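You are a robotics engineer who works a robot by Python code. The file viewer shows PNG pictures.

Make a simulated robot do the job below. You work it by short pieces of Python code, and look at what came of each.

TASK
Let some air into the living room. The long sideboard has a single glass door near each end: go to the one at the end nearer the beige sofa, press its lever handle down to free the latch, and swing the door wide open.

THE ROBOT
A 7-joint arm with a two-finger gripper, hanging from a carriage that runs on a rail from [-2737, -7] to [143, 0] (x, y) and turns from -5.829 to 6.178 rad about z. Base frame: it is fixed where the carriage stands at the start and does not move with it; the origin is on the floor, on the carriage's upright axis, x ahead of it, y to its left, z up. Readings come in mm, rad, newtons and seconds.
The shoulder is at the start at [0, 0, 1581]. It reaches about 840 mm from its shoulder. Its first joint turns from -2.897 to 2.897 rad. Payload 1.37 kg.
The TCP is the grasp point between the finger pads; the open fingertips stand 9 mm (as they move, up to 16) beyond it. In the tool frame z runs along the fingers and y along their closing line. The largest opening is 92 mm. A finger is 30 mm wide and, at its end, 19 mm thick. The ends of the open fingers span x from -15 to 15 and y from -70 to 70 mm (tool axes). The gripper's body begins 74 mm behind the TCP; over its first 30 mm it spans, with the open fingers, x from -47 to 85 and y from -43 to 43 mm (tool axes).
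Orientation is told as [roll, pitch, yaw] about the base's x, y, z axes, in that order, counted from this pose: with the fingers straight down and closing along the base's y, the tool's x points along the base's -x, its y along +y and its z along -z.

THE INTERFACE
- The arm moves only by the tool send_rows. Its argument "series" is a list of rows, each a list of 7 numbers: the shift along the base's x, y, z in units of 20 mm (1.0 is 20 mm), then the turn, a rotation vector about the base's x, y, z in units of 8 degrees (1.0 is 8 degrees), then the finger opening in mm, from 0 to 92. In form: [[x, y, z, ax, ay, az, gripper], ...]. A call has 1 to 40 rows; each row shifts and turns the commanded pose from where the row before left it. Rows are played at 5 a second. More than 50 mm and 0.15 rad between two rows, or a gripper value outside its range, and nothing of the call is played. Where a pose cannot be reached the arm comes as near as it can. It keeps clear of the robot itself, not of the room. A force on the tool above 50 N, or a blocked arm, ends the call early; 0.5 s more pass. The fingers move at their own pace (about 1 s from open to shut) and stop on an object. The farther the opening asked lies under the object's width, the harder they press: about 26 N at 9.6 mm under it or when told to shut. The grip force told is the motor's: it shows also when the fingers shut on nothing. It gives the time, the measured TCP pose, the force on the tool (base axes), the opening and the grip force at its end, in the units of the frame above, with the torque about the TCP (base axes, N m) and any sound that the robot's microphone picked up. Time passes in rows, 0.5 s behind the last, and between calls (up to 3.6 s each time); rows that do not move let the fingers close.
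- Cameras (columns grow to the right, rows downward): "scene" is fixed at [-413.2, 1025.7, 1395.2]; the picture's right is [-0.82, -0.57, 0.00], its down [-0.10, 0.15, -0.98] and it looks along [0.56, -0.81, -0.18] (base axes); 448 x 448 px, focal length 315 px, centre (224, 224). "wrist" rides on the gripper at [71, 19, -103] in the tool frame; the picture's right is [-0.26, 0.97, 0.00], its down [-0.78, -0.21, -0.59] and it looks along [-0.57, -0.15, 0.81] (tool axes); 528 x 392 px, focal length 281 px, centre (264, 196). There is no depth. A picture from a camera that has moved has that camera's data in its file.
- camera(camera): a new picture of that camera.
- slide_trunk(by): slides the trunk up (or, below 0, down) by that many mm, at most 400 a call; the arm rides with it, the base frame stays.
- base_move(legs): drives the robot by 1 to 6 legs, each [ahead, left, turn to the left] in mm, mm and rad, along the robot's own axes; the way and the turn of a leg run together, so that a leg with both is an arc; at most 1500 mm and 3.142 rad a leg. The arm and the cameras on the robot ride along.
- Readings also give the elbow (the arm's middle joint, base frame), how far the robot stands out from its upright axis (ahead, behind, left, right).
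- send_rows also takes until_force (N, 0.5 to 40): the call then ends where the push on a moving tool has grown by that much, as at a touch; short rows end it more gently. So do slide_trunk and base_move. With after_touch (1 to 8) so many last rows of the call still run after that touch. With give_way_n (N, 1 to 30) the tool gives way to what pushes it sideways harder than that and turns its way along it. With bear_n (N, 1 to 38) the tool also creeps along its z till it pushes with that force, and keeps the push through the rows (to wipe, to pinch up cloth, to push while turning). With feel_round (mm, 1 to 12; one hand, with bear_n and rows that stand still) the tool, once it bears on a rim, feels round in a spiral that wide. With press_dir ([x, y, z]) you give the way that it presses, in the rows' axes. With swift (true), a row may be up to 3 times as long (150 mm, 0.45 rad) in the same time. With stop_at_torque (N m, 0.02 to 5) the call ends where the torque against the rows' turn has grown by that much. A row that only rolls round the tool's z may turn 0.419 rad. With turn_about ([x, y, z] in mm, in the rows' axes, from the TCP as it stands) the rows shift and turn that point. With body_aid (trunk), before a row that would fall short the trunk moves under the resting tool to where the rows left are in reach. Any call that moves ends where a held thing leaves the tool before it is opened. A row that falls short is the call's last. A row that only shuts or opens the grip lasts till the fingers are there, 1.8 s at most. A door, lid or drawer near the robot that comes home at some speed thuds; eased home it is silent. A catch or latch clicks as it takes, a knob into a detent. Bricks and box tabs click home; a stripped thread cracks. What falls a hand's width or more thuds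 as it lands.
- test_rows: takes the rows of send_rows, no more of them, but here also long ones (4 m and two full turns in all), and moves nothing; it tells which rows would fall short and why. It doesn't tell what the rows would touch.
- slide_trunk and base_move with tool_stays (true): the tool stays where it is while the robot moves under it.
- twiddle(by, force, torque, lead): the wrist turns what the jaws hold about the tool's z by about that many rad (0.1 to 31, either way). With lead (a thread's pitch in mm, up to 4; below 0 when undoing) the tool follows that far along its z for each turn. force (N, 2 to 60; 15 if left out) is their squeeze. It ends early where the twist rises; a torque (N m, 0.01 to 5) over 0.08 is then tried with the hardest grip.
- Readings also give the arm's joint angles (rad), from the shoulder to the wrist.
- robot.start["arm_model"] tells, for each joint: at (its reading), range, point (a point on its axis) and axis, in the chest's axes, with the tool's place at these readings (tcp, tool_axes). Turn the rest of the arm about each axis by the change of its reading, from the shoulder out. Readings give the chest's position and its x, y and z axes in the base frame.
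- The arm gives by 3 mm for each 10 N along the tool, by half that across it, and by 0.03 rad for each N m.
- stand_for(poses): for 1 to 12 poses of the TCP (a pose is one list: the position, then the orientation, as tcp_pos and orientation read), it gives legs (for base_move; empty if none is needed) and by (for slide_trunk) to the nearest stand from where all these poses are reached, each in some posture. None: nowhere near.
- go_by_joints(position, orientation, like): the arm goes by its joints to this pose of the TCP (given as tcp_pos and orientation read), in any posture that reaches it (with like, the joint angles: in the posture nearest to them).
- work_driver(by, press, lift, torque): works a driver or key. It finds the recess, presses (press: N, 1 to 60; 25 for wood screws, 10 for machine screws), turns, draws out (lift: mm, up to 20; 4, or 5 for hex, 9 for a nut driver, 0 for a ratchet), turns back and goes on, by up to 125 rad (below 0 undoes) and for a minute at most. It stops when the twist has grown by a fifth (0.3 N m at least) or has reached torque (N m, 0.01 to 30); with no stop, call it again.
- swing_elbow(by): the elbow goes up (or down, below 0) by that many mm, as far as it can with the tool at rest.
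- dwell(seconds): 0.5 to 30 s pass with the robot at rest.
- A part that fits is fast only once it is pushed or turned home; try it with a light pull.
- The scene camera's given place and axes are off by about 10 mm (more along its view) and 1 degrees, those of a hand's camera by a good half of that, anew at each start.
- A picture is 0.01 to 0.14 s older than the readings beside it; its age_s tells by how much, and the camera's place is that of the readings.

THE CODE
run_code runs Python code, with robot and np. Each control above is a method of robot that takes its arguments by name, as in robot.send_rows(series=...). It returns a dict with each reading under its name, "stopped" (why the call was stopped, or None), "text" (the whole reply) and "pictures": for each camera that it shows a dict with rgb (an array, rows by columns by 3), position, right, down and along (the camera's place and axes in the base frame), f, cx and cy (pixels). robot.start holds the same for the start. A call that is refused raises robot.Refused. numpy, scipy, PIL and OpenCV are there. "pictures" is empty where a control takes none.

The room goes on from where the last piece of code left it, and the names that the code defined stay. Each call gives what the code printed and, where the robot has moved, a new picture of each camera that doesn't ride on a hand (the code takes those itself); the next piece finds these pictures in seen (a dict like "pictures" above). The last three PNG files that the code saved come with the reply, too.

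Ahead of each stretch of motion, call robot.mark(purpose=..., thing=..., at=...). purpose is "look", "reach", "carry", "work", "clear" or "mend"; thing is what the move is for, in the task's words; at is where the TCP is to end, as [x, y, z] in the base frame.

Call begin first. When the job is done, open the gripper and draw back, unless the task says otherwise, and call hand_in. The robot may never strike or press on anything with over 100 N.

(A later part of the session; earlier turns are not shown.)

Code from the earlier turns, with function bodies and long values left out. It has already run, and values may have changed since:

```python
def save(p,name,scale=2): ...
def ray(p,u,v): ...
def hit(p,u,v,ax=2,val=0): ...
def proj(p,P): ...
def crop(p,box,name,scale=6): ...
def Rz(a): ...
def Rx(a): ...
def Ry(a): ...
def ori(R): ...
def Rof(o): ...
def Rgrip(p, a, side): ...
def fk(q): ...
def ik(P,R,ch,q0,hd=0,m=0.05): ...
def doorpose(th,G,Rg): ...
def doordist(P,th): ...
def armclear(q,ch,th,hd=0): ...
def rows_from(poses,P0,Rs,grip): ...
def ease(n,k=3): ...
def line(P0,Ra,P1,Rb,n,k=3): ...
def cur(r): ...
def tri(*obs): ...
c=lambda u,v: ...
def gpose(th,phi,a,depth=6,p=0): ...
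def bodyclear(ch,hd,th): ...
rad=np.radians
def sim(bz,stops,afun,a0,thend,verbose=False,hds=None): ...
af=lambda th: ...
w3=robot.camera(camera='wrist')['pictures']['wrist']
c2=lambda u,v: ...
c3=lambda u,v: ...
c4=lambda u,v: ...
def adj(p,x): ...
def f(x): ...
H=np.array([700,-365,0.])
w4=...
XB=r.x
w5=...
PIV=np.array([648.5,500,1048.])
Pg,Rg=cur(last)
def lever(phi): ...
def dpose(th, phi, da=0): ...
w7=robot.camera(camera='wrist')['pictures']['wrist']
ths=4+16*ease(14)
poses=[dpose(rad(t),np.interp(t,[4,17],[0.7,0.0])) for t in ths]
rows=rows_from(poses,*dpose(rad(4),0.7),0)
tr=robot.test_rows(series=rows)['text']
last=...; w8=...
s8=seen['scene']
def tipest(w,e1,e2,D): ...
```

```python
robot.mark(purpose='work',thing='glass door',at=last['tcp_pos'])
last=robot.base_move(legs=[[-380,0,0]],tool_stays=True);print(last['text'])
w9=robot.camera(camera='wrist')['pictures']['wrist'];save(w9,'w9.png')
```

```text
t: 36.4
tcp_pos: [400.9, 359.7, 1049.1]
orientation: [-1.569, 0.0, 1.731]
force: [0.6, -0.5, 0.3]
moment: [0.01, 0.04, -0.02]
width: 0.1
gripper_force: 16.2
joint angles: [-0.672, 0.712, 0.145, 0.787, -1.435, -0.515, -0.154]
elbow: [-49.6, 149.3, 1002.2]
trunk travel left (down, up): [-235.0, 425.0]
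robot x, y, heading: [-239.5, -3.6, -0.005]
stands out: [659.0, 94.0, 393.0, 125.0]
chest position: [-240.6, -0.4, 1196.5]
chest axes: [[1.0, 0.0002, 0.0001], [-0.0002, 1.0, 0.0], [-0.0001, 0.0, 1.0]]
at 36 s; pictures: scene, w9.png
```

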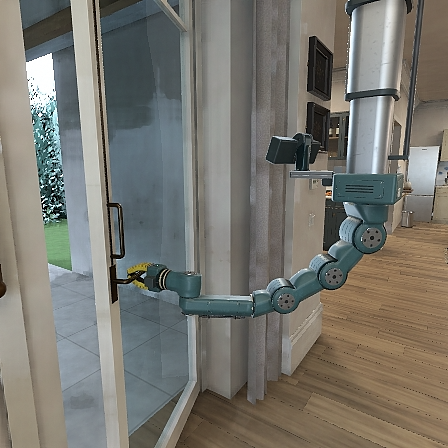

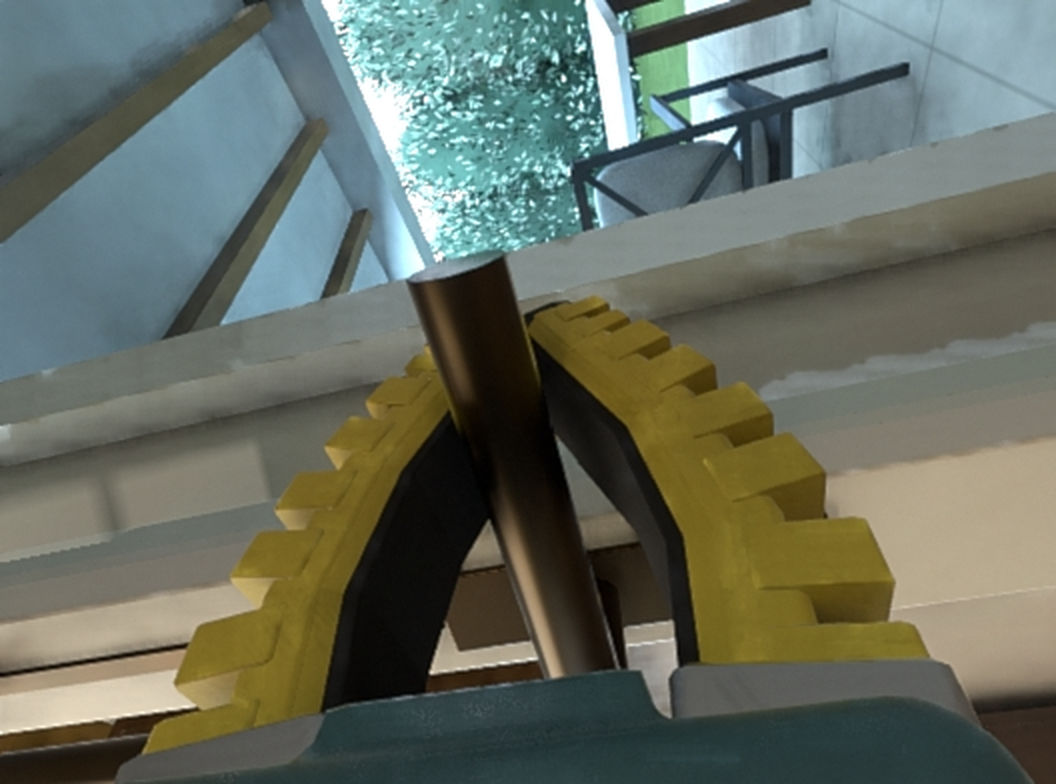

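```python
H=np.array([706,-365,0.])
HK=np.array([15,0,-15.])
def hook(th,a,yk):
    R=Rgrip(0,a,-1);return doorpose(th,np.array([648,yk,1048.5])-R@HK,R)
def state(r):
    P,R=cur(r);k=P+R@HK-H;rr=np.hypot(*k[:2]);off=H[0]-648
    yk=np.sqrt(rr**2-off**2);th=np.arctan2(-k[0],k[1])-np.arctan2(off,yk)
    return th,np.arctan2(R[1,2],R[0,2])-th,yk+H[1]
def prof(n,ka,kd):
    v=np.array([min(1,(i+1)/(ka+1),(n-i)/(kd+1)) for i in range(n)]);return np.cumsum(v)/v.sum()
th0,aa0,yk0=state(last);print(np.degrees(th0),np.degrees(aa0),yk0)
ts=prof(25,4,9)
poses=[hook(th0+(rad(43)-th0)*t,aa0+(rad(-12)-aa0)*t,yk0+(424-yk0)*t) for t in ts]
# offline check of the rest
q=np.array(last['joint angles']);ch=np.array(last['chest position'])
for i,(p,r_) in enumerate(poses):
    q,e=ik(p,r_,ch,q)
    if i%4==0:print(q,round(e,1))
print('body',bodyclear(ch,0,rad(43)))
for x in np.linspace(ch[0],-515,10):
    ch[0]=x;q,e=ik(*poses[-1],ch,q)
print(q,e)
for t in np.linspace(0,1,21):
    th=rad(43+41*t);p,r_=hook(th,rad(-12-24*t),424);q,e=ik(p,r_,ch,q)
    if round(t*20)%4==0:print(round(np.degrees(th)),q,round(e,1),int(armclear(q,ch,th)),int(bodyclear(ch,0,th)))
rows=rows_from(poses,*cur(last),0)
tr=robot.test_rows(series=rows)['text'];print(tr)
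if 'every row' in tr and e<2:
    robot.mark(purpose='work',thing='glass door',at=poses[-1][0].tolist())
    last=robot.send_rows(series=rows);print(last['text'],poses[-1][0])
    w10=robot.camera(camera='wrist')['pictures']['wrist'];save(w10,'w10.png')
```

```text
19.880543501249406 -10.701549164103907 408.30918363119474
[-0.67  0.69  0.16  0.8  -1.42 -0.52 -0.17] 0.0
[-0.71  0.41  0.35  1.03 -1.18 -0.53 -0.44] 0.0
[-0.74  0.07  0.55  1.3  -0.93 -0.55 -0.71] 0.0
[-0.76 -0.24  0.69  1.55 -0.74 -0.56 -0.91] 0.0
[-0.75 -0.54  0.77  1.8  -0.57 -0.54 -1.07] 0.0
[-0.72 -0.74  0.8   1.97 -0.43 -0.5  -1.19] 0.0
[-0.7  -0.82  0.81  2.03 -0.36 -0.48 -1.25] 0.0
body 171.87089368802634
[-0.29  0.18  0.69  1.18  0.51 -0.54 -2.02] 0.0002159344976176001
43 [-0.29  0.18  0.69  1.18  0.51 -0.54 -2.02] 0.0 189 377
51 [-0.06 -0.11  0.77  1.54  0.8  -0.81 -2.19] 0.0 185 255
59 [ 0.29 -0.21  0.77  1.71  1.14 -1.11 -2.34] 0.0 180 156
68 [ 0.66 -0.11  0.73  1.63  1.45 -1.42 -2.44] 0.0 174 102
76 [ 0.92  0.18  0.63  1.36  1.64 -1.67 -2.54] 0.0 168 73
84 [ 1.06  0.7   0.35  0.89  1.69 -1.87 -2.75] 0.0 157 152
every row is in reach
t: 41.8
tcp_pos: [129.9, 193.1, 1047.4]
orientation: [-1.569, 0.003, 2.113]
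force: [-0.4, 1.4, 1.4]
moment: [-0.03, 0.01, 0.01]
width: 0.1
gripper_force: 17.1
joint angles: [-0.703, -0.829, 0.82, 2.028, -0.354, -0.475, -1.255]
elbow: [-303.2, -50.8, 935.5]
joints allow a turn about the tool's z of: [4.189, -1.92]
trunk travel left (down, up): [-235.0, 425.0]
robot x, y, heading: [-239.6, -3.6, -0.005]
stands out: [391.0, 172.0, 214.0, 156.0]
chest position: [-240.8, -0.3, 1196.5]
chest axes: [[1.0, 0.0003, 0.0], [-0.0003, 1.0, 0.0001], [0.0, -0.0001, 1.0]] [ 130.62  193.07 1048.5 ]
at 42 s; pictures: scene, w10.png
```

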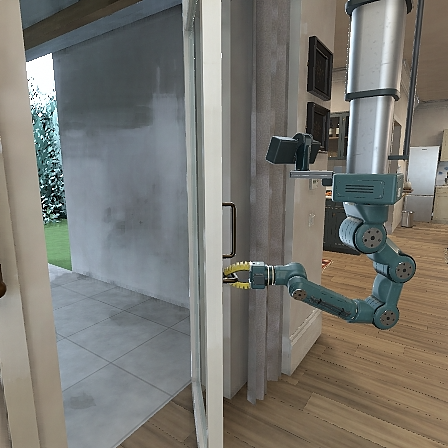

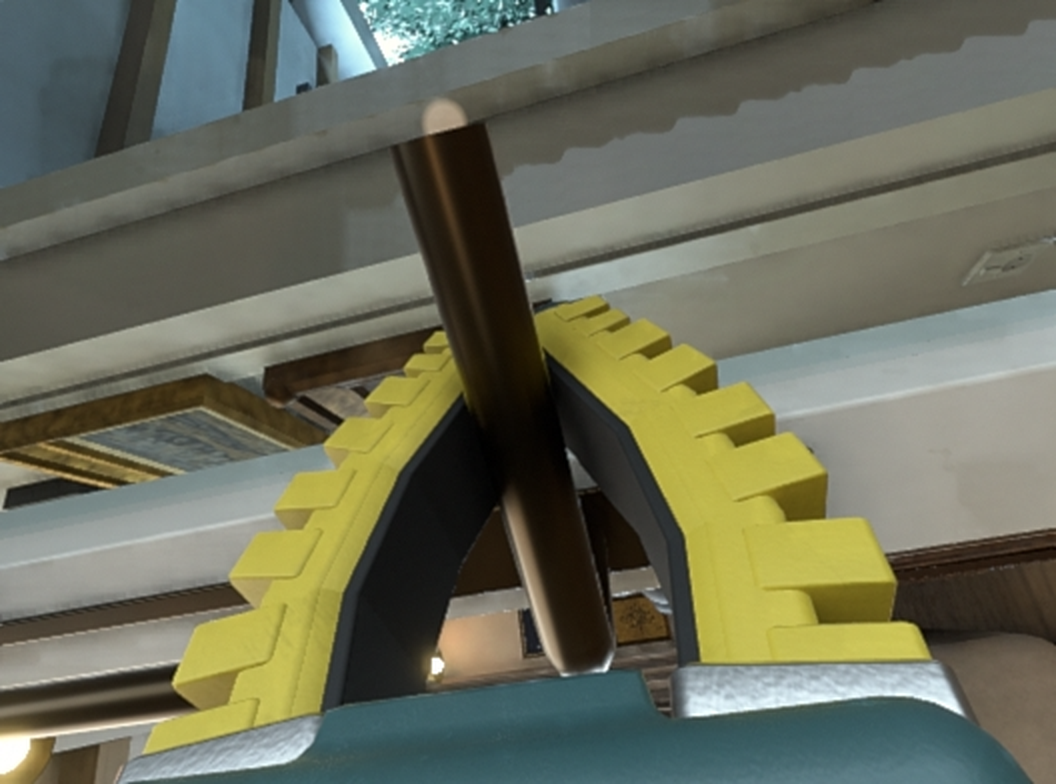

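```python
P,R=cur(last)
T=[tipest(w4,(425,270),(506,248),15.3),tipest(w8,(416,268),(508,243),15.3),tipest(w9,(407,280),(506,253),15.3),tipest(w10,(390,146),(485,122),15.3)]
for t in T: print(t,np.linalg.norm((t-H)[:2]))
print('tool',R.T@(T[-1]-P))
robot.mark(purpose='work',thing='glass door',at=last['tcp_pos'])
last=robot.base_move(legs=[[-278,0,0]],tool_stays=True);print(last['text'])
w11=robot.camera(camera='wrist')['pictures']['wrist'];save(w11,'w11.png')
s11=robot.camera(camera='scene')['pictures']['scene'];save(s11,'s11.png',3)
```

```text
[ 646.25  386.66 1048.32] 754.026487394241
[ 389.83  318.93 1046.93] 753.4747693616107
[ 383.57  316.87 1048.06] 754.2549121500564
[ 151.83  143.22 1047.84] 751.9287808572067
tool [54.04 -0.26 -6.96]
t: 47.8
tcp_pos: [132.8, 192.2, 1049.0]
orientation: [-1.572, 0.001, 2.113]
force: [1.2, -0.4, 0.0]
moment: [0.01, 0.0, 0.0]
width: 0.1
gripper_force: 16.3
joint angles: [-0.284, 0.183, 0.716, 1.145, 0.525, -0.536, -2.035]
elbow: [-349.8, 46.6, 973.4]
trunk travel left (down, up): [-235.0, 425.0]
robot x, y, heading: [-516.1, 0.8, 0.0]
stands out: [669.0, 94.0, 215.0, 125.0]
chest position: [-516.2, -0.1, 1195.8]
chest axes: [[1.0, -0.0013, 0.0002], [0.0013, 1.0, 0.0], [-0.0002, 0.0, 1.0]]
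at 48 s; pictures: scene, w11.png, s11.png
```

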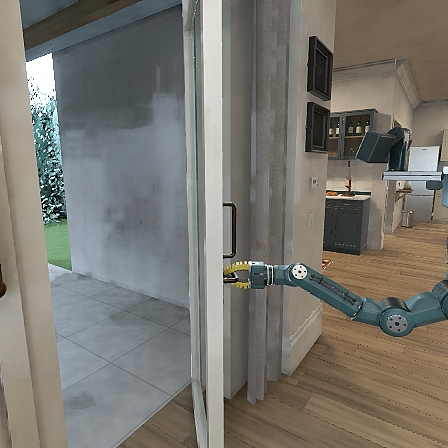

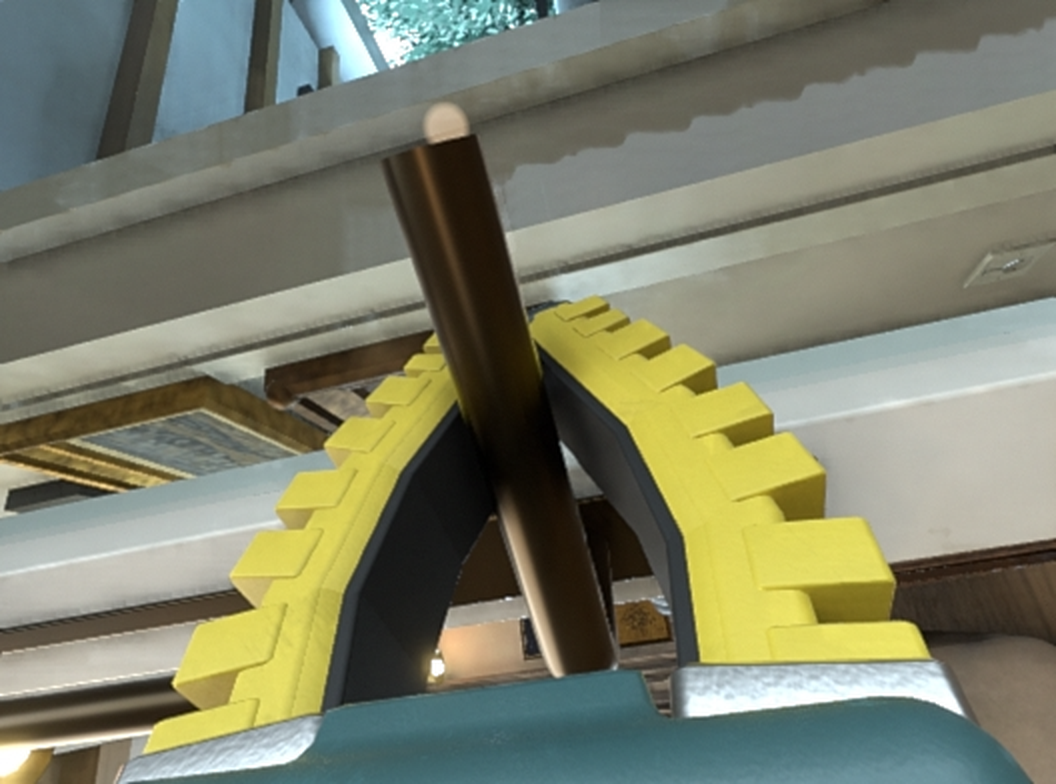

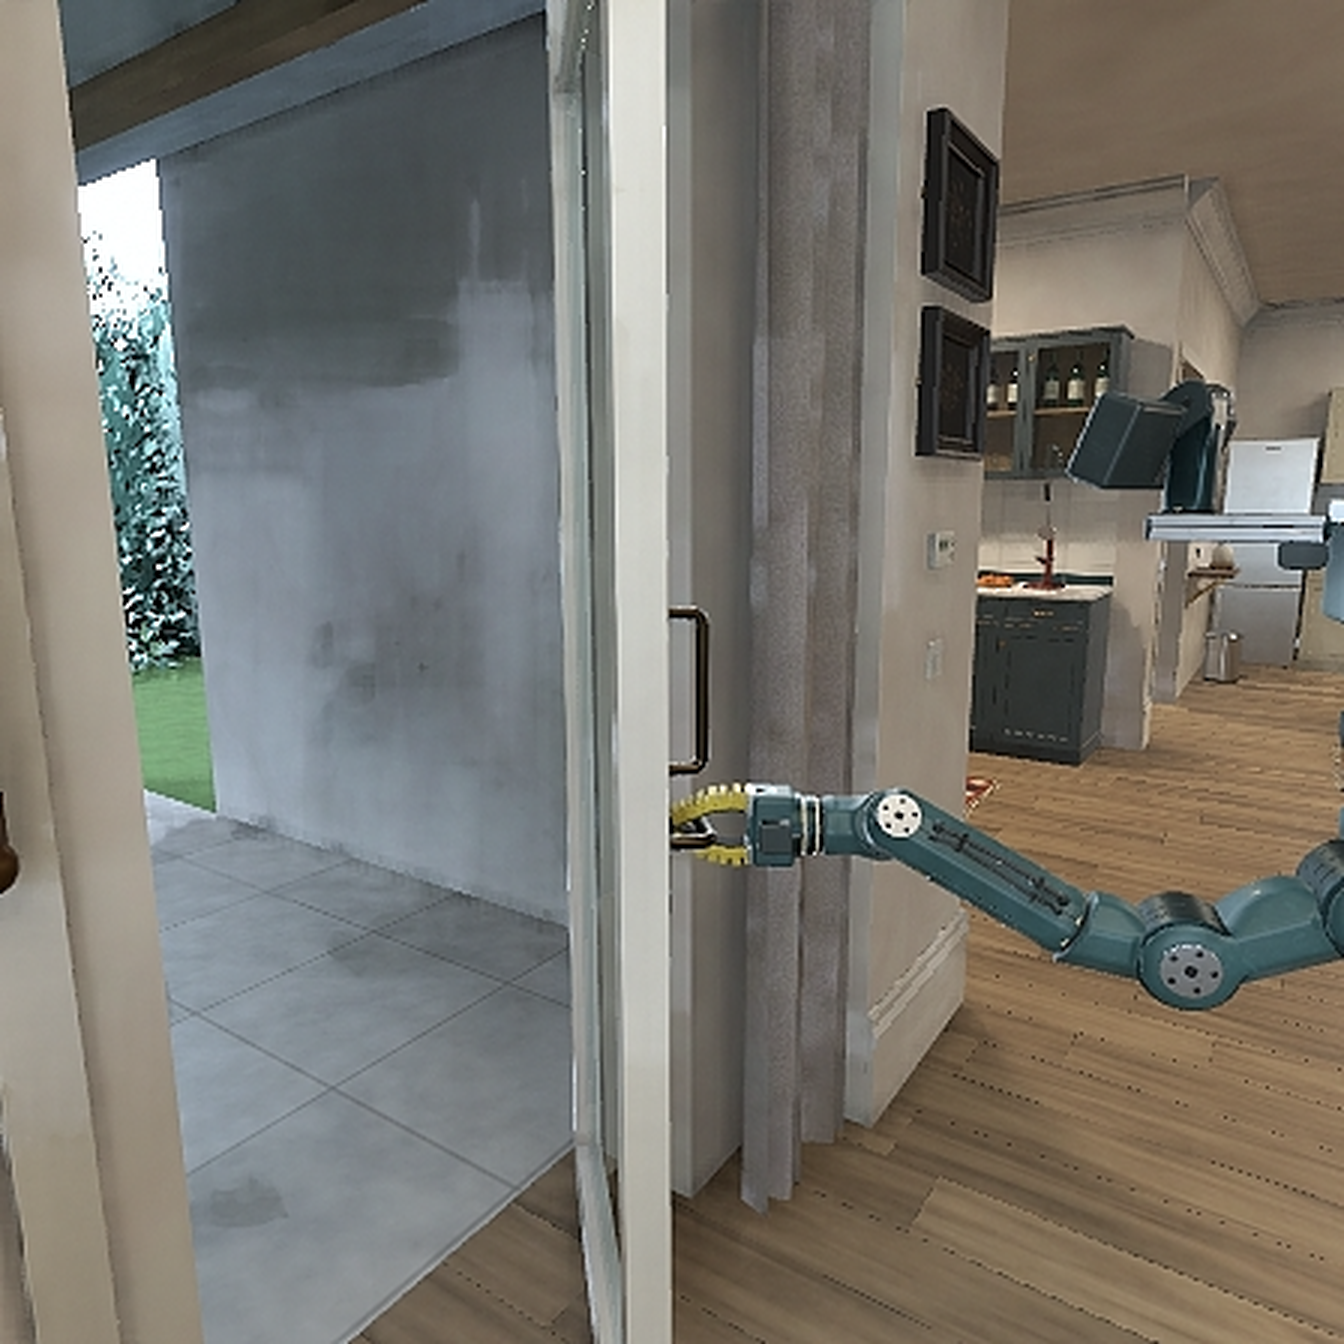

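```python
print('edge',hit(adj(w3,XB[:6]),*c4(700,362),0,698))
q11=adj(s11,XB[6:12])
for uv in [(1067,470),(1100,395),(1146,527)]: print(hit(q11,uv[0]/3,uv[1]/3,1,100),hit(q11,uv[0]/3,uv[1]/3,1,0))
th0,aa0,yk0=state(last);print(np.degrees(th0),np.degrees(aa0),yk0)
for the,ae in [(84,-33),(85,-35),(86,-36),(87,-38)]:
    ps_=[hook(th0+(rad(the)-th0)*t,aa0+(rad(ae)-aa0)*t,yk0+(420-yk0)*t) for t in np.linspace(0.04,1,25)]
    Pe,Re=ps_[-1]
    ps_+=[(Pe+np.array([-70,-50,0])*t,Re) for t in np.linspace(.25,1,4)]+[(Pe+np.array([-70,-50,0])+np.array([-130,-15,0])*t,Re) for t in np.linspace(.25,1,4)]
    print(the,ae,Pe,np.linalg.norm(Pe-223*Re[:,2]-last['chest position']),robot.test_rows(series=rows_from(ps_,*cur(last),0))['text'])
```

```text
edge [ 698.    525.7  1011.21]
[-216.45  100.   1426.8 ] [-195.17    0.   1430.15]
[-239.22  100.   1491.01] [-220.41   -0.   1501.31]
[-285.35  100.   1376.93] [-271.53   -0.   1374.88]
42.925725663967235 -11.8596745874079 421.78318476097695
84 -33 [ -82.98 -319.53 1048.5 ] 591.830915097598 would fall short: row 28, 29, 30, 31, 32, 33 (row 28: joint 6 at its end (1 is at the shoulder); short by 8.0 mm and 0.0 rad; no clear posture reaches the last pose from here; it does with the tool turned by [0.279, -0.227, -0.367] rad about the base axes; with body_aid the robot looks for a place from which the rows are in reach)
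85 -35 [ -82.92 -333.23 1048.5 ] 599.780435052536 would fall short: row 28, 29, 30, 31, 32, 33 (row 28: joint 6 at its end (1 is at the shoulder); short by 10.0 mm and 0.0 rad; no clear posture reaches the last pose from here; it does with the tool turned by [0.279, -0.244, -0.367] rad about the base axes; with body_aid the robot looks for a place from which the rows are in reach)
86 -36 [ -82.98 -346.97 1048.5 ] 611.3376635030409 would fall short: row 28, 29, 30, 31, 32, 33 (row 28: joint 6 at its end (1 is at the shoulder); short by 18.0 mm and 0.0 rad; no clear posture reaches the last pose from here; it does with the tool turned by [0.279, -0.244, -0.367] rad about the base axes; with body_aid the robot looks for a place from which the rows are in reach)
87 -38 [ -82.44 -360.68 1048.5 ] 619.7091979843105 would fall short: row 27, 28, 29, 30, 31, 32, 33 (row 27: joint 6, 7 at its end (1 is at the shoulder); short by 11.0 mm and 0.0 rad; no clear posture reaches the last pose from here; it does with the tool turned by [0.279, -0.244, -0.367] rad about the base axes; with body_aid the robot looks for a place from which the rows are in reach)
at 48 s; pictures: scene
```

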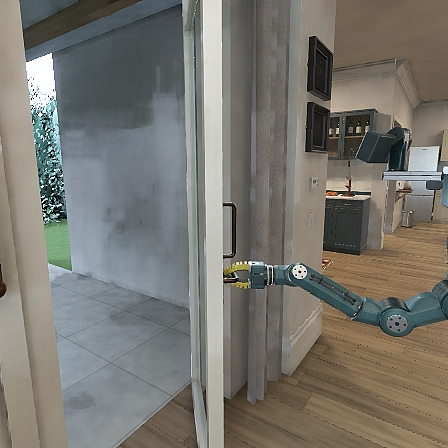

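```python
ts=prof(40,4,10)
poses=[hook(th0+(rad(85)-th0)*t,aa0+(rad(-34)-aa0)*t,yk0+(420-yk0)*t) for t in ts]
rows=rows_from(poses,*cur(last),0)
def retreat(Pe,Re,n=13):
    out=[]
    for t in prof(n,3,3):
        d=2*t*(1-t)*np.array([-55,-65,0])+t*t*np.array([-215,-85,0]);out.append((Pe+d,Rz(rad(-34)*t)@Re))
    return out
tr=robot.test_rows(series=rows)['text'];print(tr)
tr2=robot.test_rows(series=rows_from(poses[1::2]+retreat(*poses[-1]),*cur(last),0))['text'];print(tr2)
if 'every row' in tr and 'every row' in tr2:
    robot.mark(purpose='work',thing='glass door',at=poses[-1][0].tolist())
    last=robot.send_rows(series=rows);print(last['text'],poses[-1][0])
    w12=robot.camera(camera='wrist')['pictures']['wrist'];save(w12,'w12.png')
    s12=robot.camera(camera='scene')['pictures']['scene'];save(s12,'s12.png',3)
```

```text
every row is in reach
every row is in reach
t: 56.2
tcp_pos: [-83.9, -333.5, 1048.9]
orientation: [-1.572, 0.006, 2.46]
force: [0.3, -0.7, 0.6]
moment: [-0.05, -0.01, 0.01]
width: 0.1
gripper_force: 16.6
joint angles: [1.056, 0.904, 0.215, 0.719, 1.674, -1.934, -2.861]
elbow: [-380.4, -241.6, 1066.1]
joints allow a turn about the tool's z of: [6.109, -0.175]
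trunk travel left (down, up): [-235.0, 425.0]
robot x, y, heading: [-516.1, 0.8, 0.0]
stands out: [454.0, 94.0, 106.0, 559.0]
chest position: [-516.3, -0.2, 1195.8]
chest axes: [[1.0, -0.0013, 0.0001], [0.0013, 1.0, -0.0002], [-0.0001, 0.0002, 1.0]] [ -83.29 -333.27 1048.5 ]
at 56 s; pictures: scene, w12.png, s12.png
```

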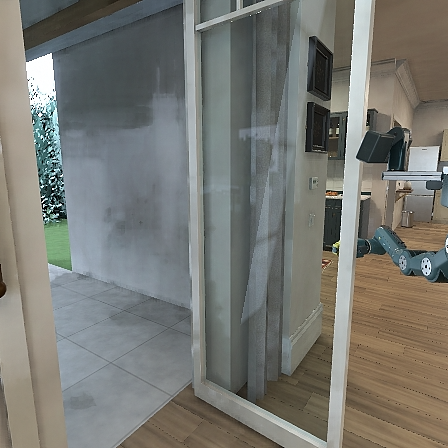

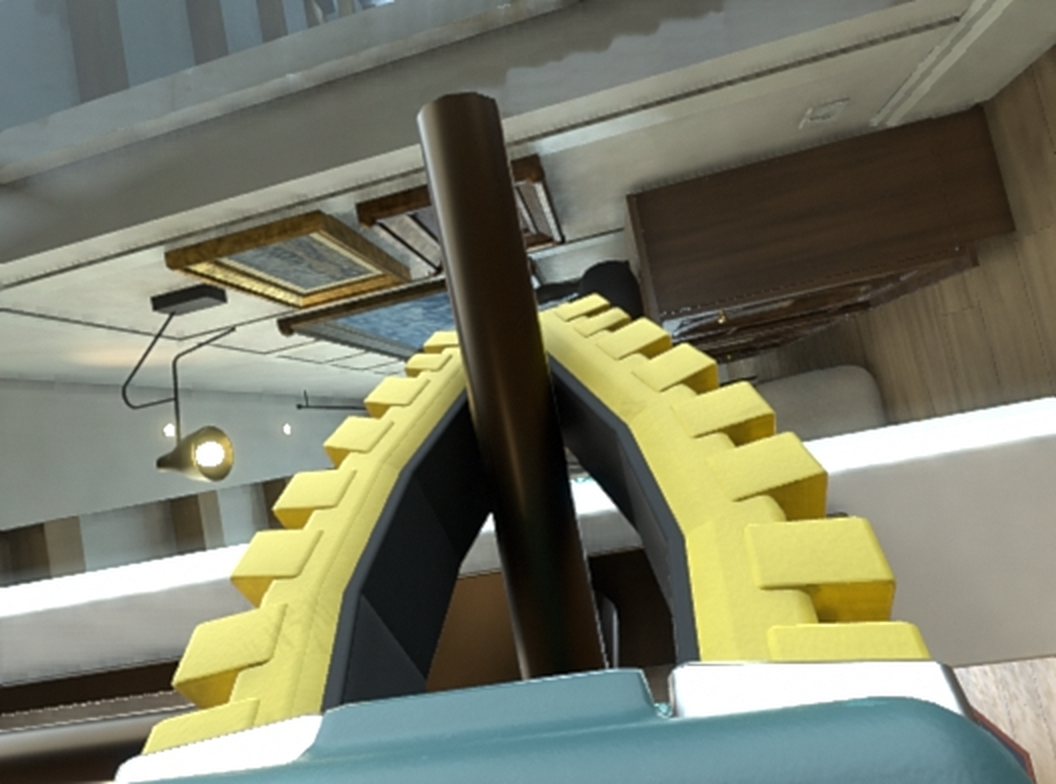

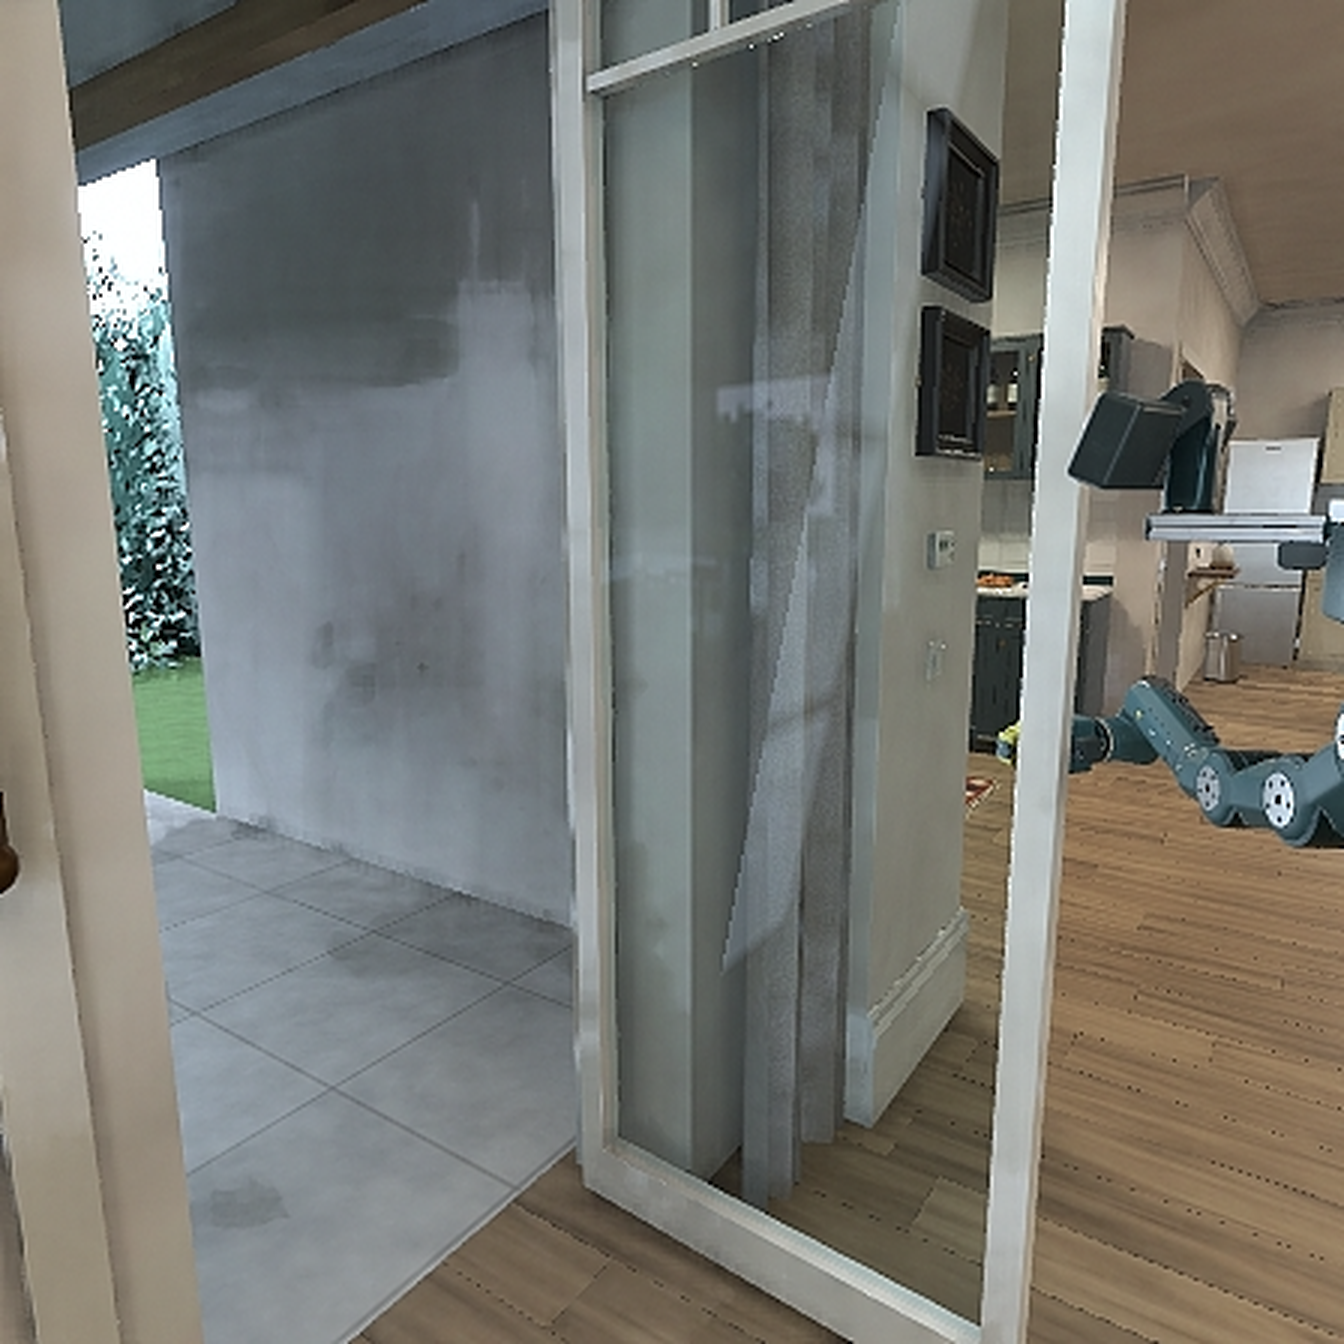

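```python
Pe,Re=cur(last)
poses=[(Pe,Re)]+retreat(Pe,Re)
rows=rows_from(poses,Pe,Re,[50,50,50,50,50,56,64,72,80,88,92,92,92,92])
tr=robot.test_rows(series=rows)['text'];print(tr)
if 'every row' in tr:
    robot.mark(purpose='clear',thing='lever handle of the glass door',at=poses[-1][0].tolist())
    last=robot.send_rows(series=rows);print(last['text'])
    w13=robot.camera(camera='wrist')['pictures']['wrist'];save(w13,'w13.png')
    s13=robot.camera(camera='scene')['pictures']['scene'];save(s13,'s13.png',3)
```

```text
every row is in reach
t: 60.1
tcp_pos: [-299.1, -416.9, 1047.7]
orientation: [-1.572, -0.002, 1.865]
force: [0.7, -0.9, 0.7]
moment: [0.03, -0.02, -0.04]
width: 92.1
gripper_force: 0.1
joint angles: [1.581, 0.283, 0.576, 1.278, 1.738, -1.829, -2.553]
elbow: [-517.9, -186.3, 970.9]
joints allow a turn about the tool's z of: [5.934, -0.349]
trunk travel left (down, up): [-235.0, 425.0]
robot x, y, heading: [-516.1, 0.8, 0.0]
stands out: [297.0, 94.0, 106.0, 546.0]
chest position: [-516.3, 0.1, 1195.8]
chest axes: [[1.0, -0.0012, 0.0], [0.0012, 1.0, 0.0001], [0.0, -0.0001, 1.0]]
at 60 s; pictures: scene, w13.png, s13.png
```

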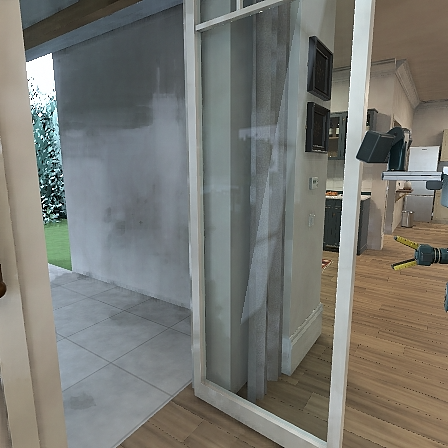

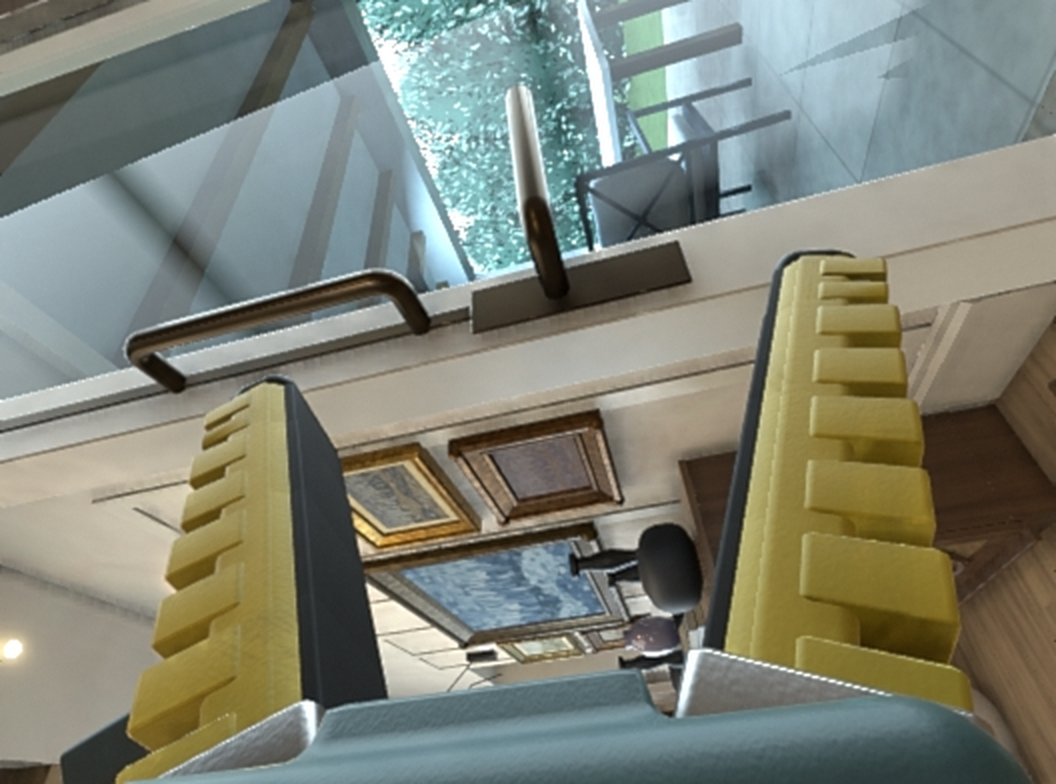

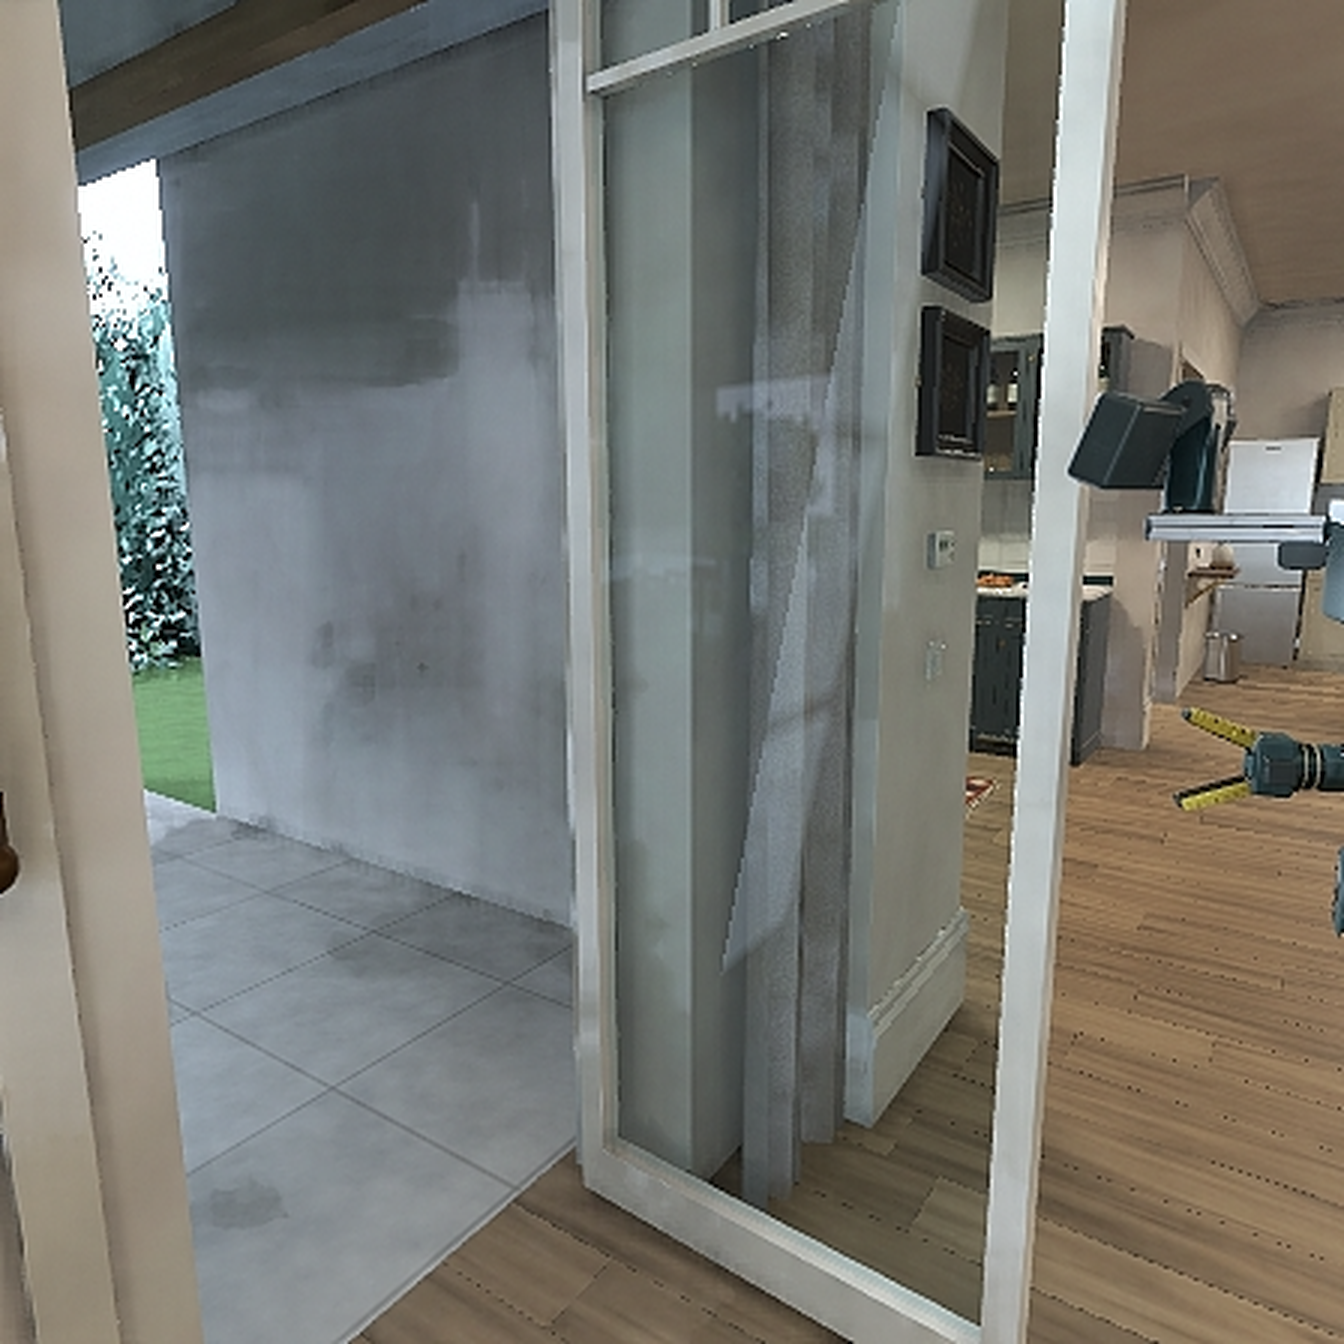

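```python
q13=adj(s13,XB[6:12]);A=hit(q13,584/3,1186/3);B=hit(q13,828/3,1342/3);print(A,B,np.degrees(np.arctan2(-(B-A)[0],(B-A)[1])))
q12=adj(w12,XB[:6]);print('beige seat',hit(q12,885/2,400/2,2,50),'sideboard end',hit(q12,985/2,105/2),hit(q12,1015/2,230/2))
s14=robot.camera(camera='scene')['pictures']['scene'];print(np.abs(s14['rgb'][300:440,320:360].astype(int)-s12['rgb'][300:440,320:360]).mean())
```

```text
[ 714.92 -316.5     0.  ] [ 138.17 -263.1     0.  ] 84.71069084133856
beige seat [-233.83 1815.91   50.  ] sideboard end [ 481.56 1063.53    0.  ] [ 162.38 1067.67    0.  ]
1.7971428571428572
at 60 s; pictures: none, as the robot has not moved
```

Request:
hand_in()

```text
Handed in.
```

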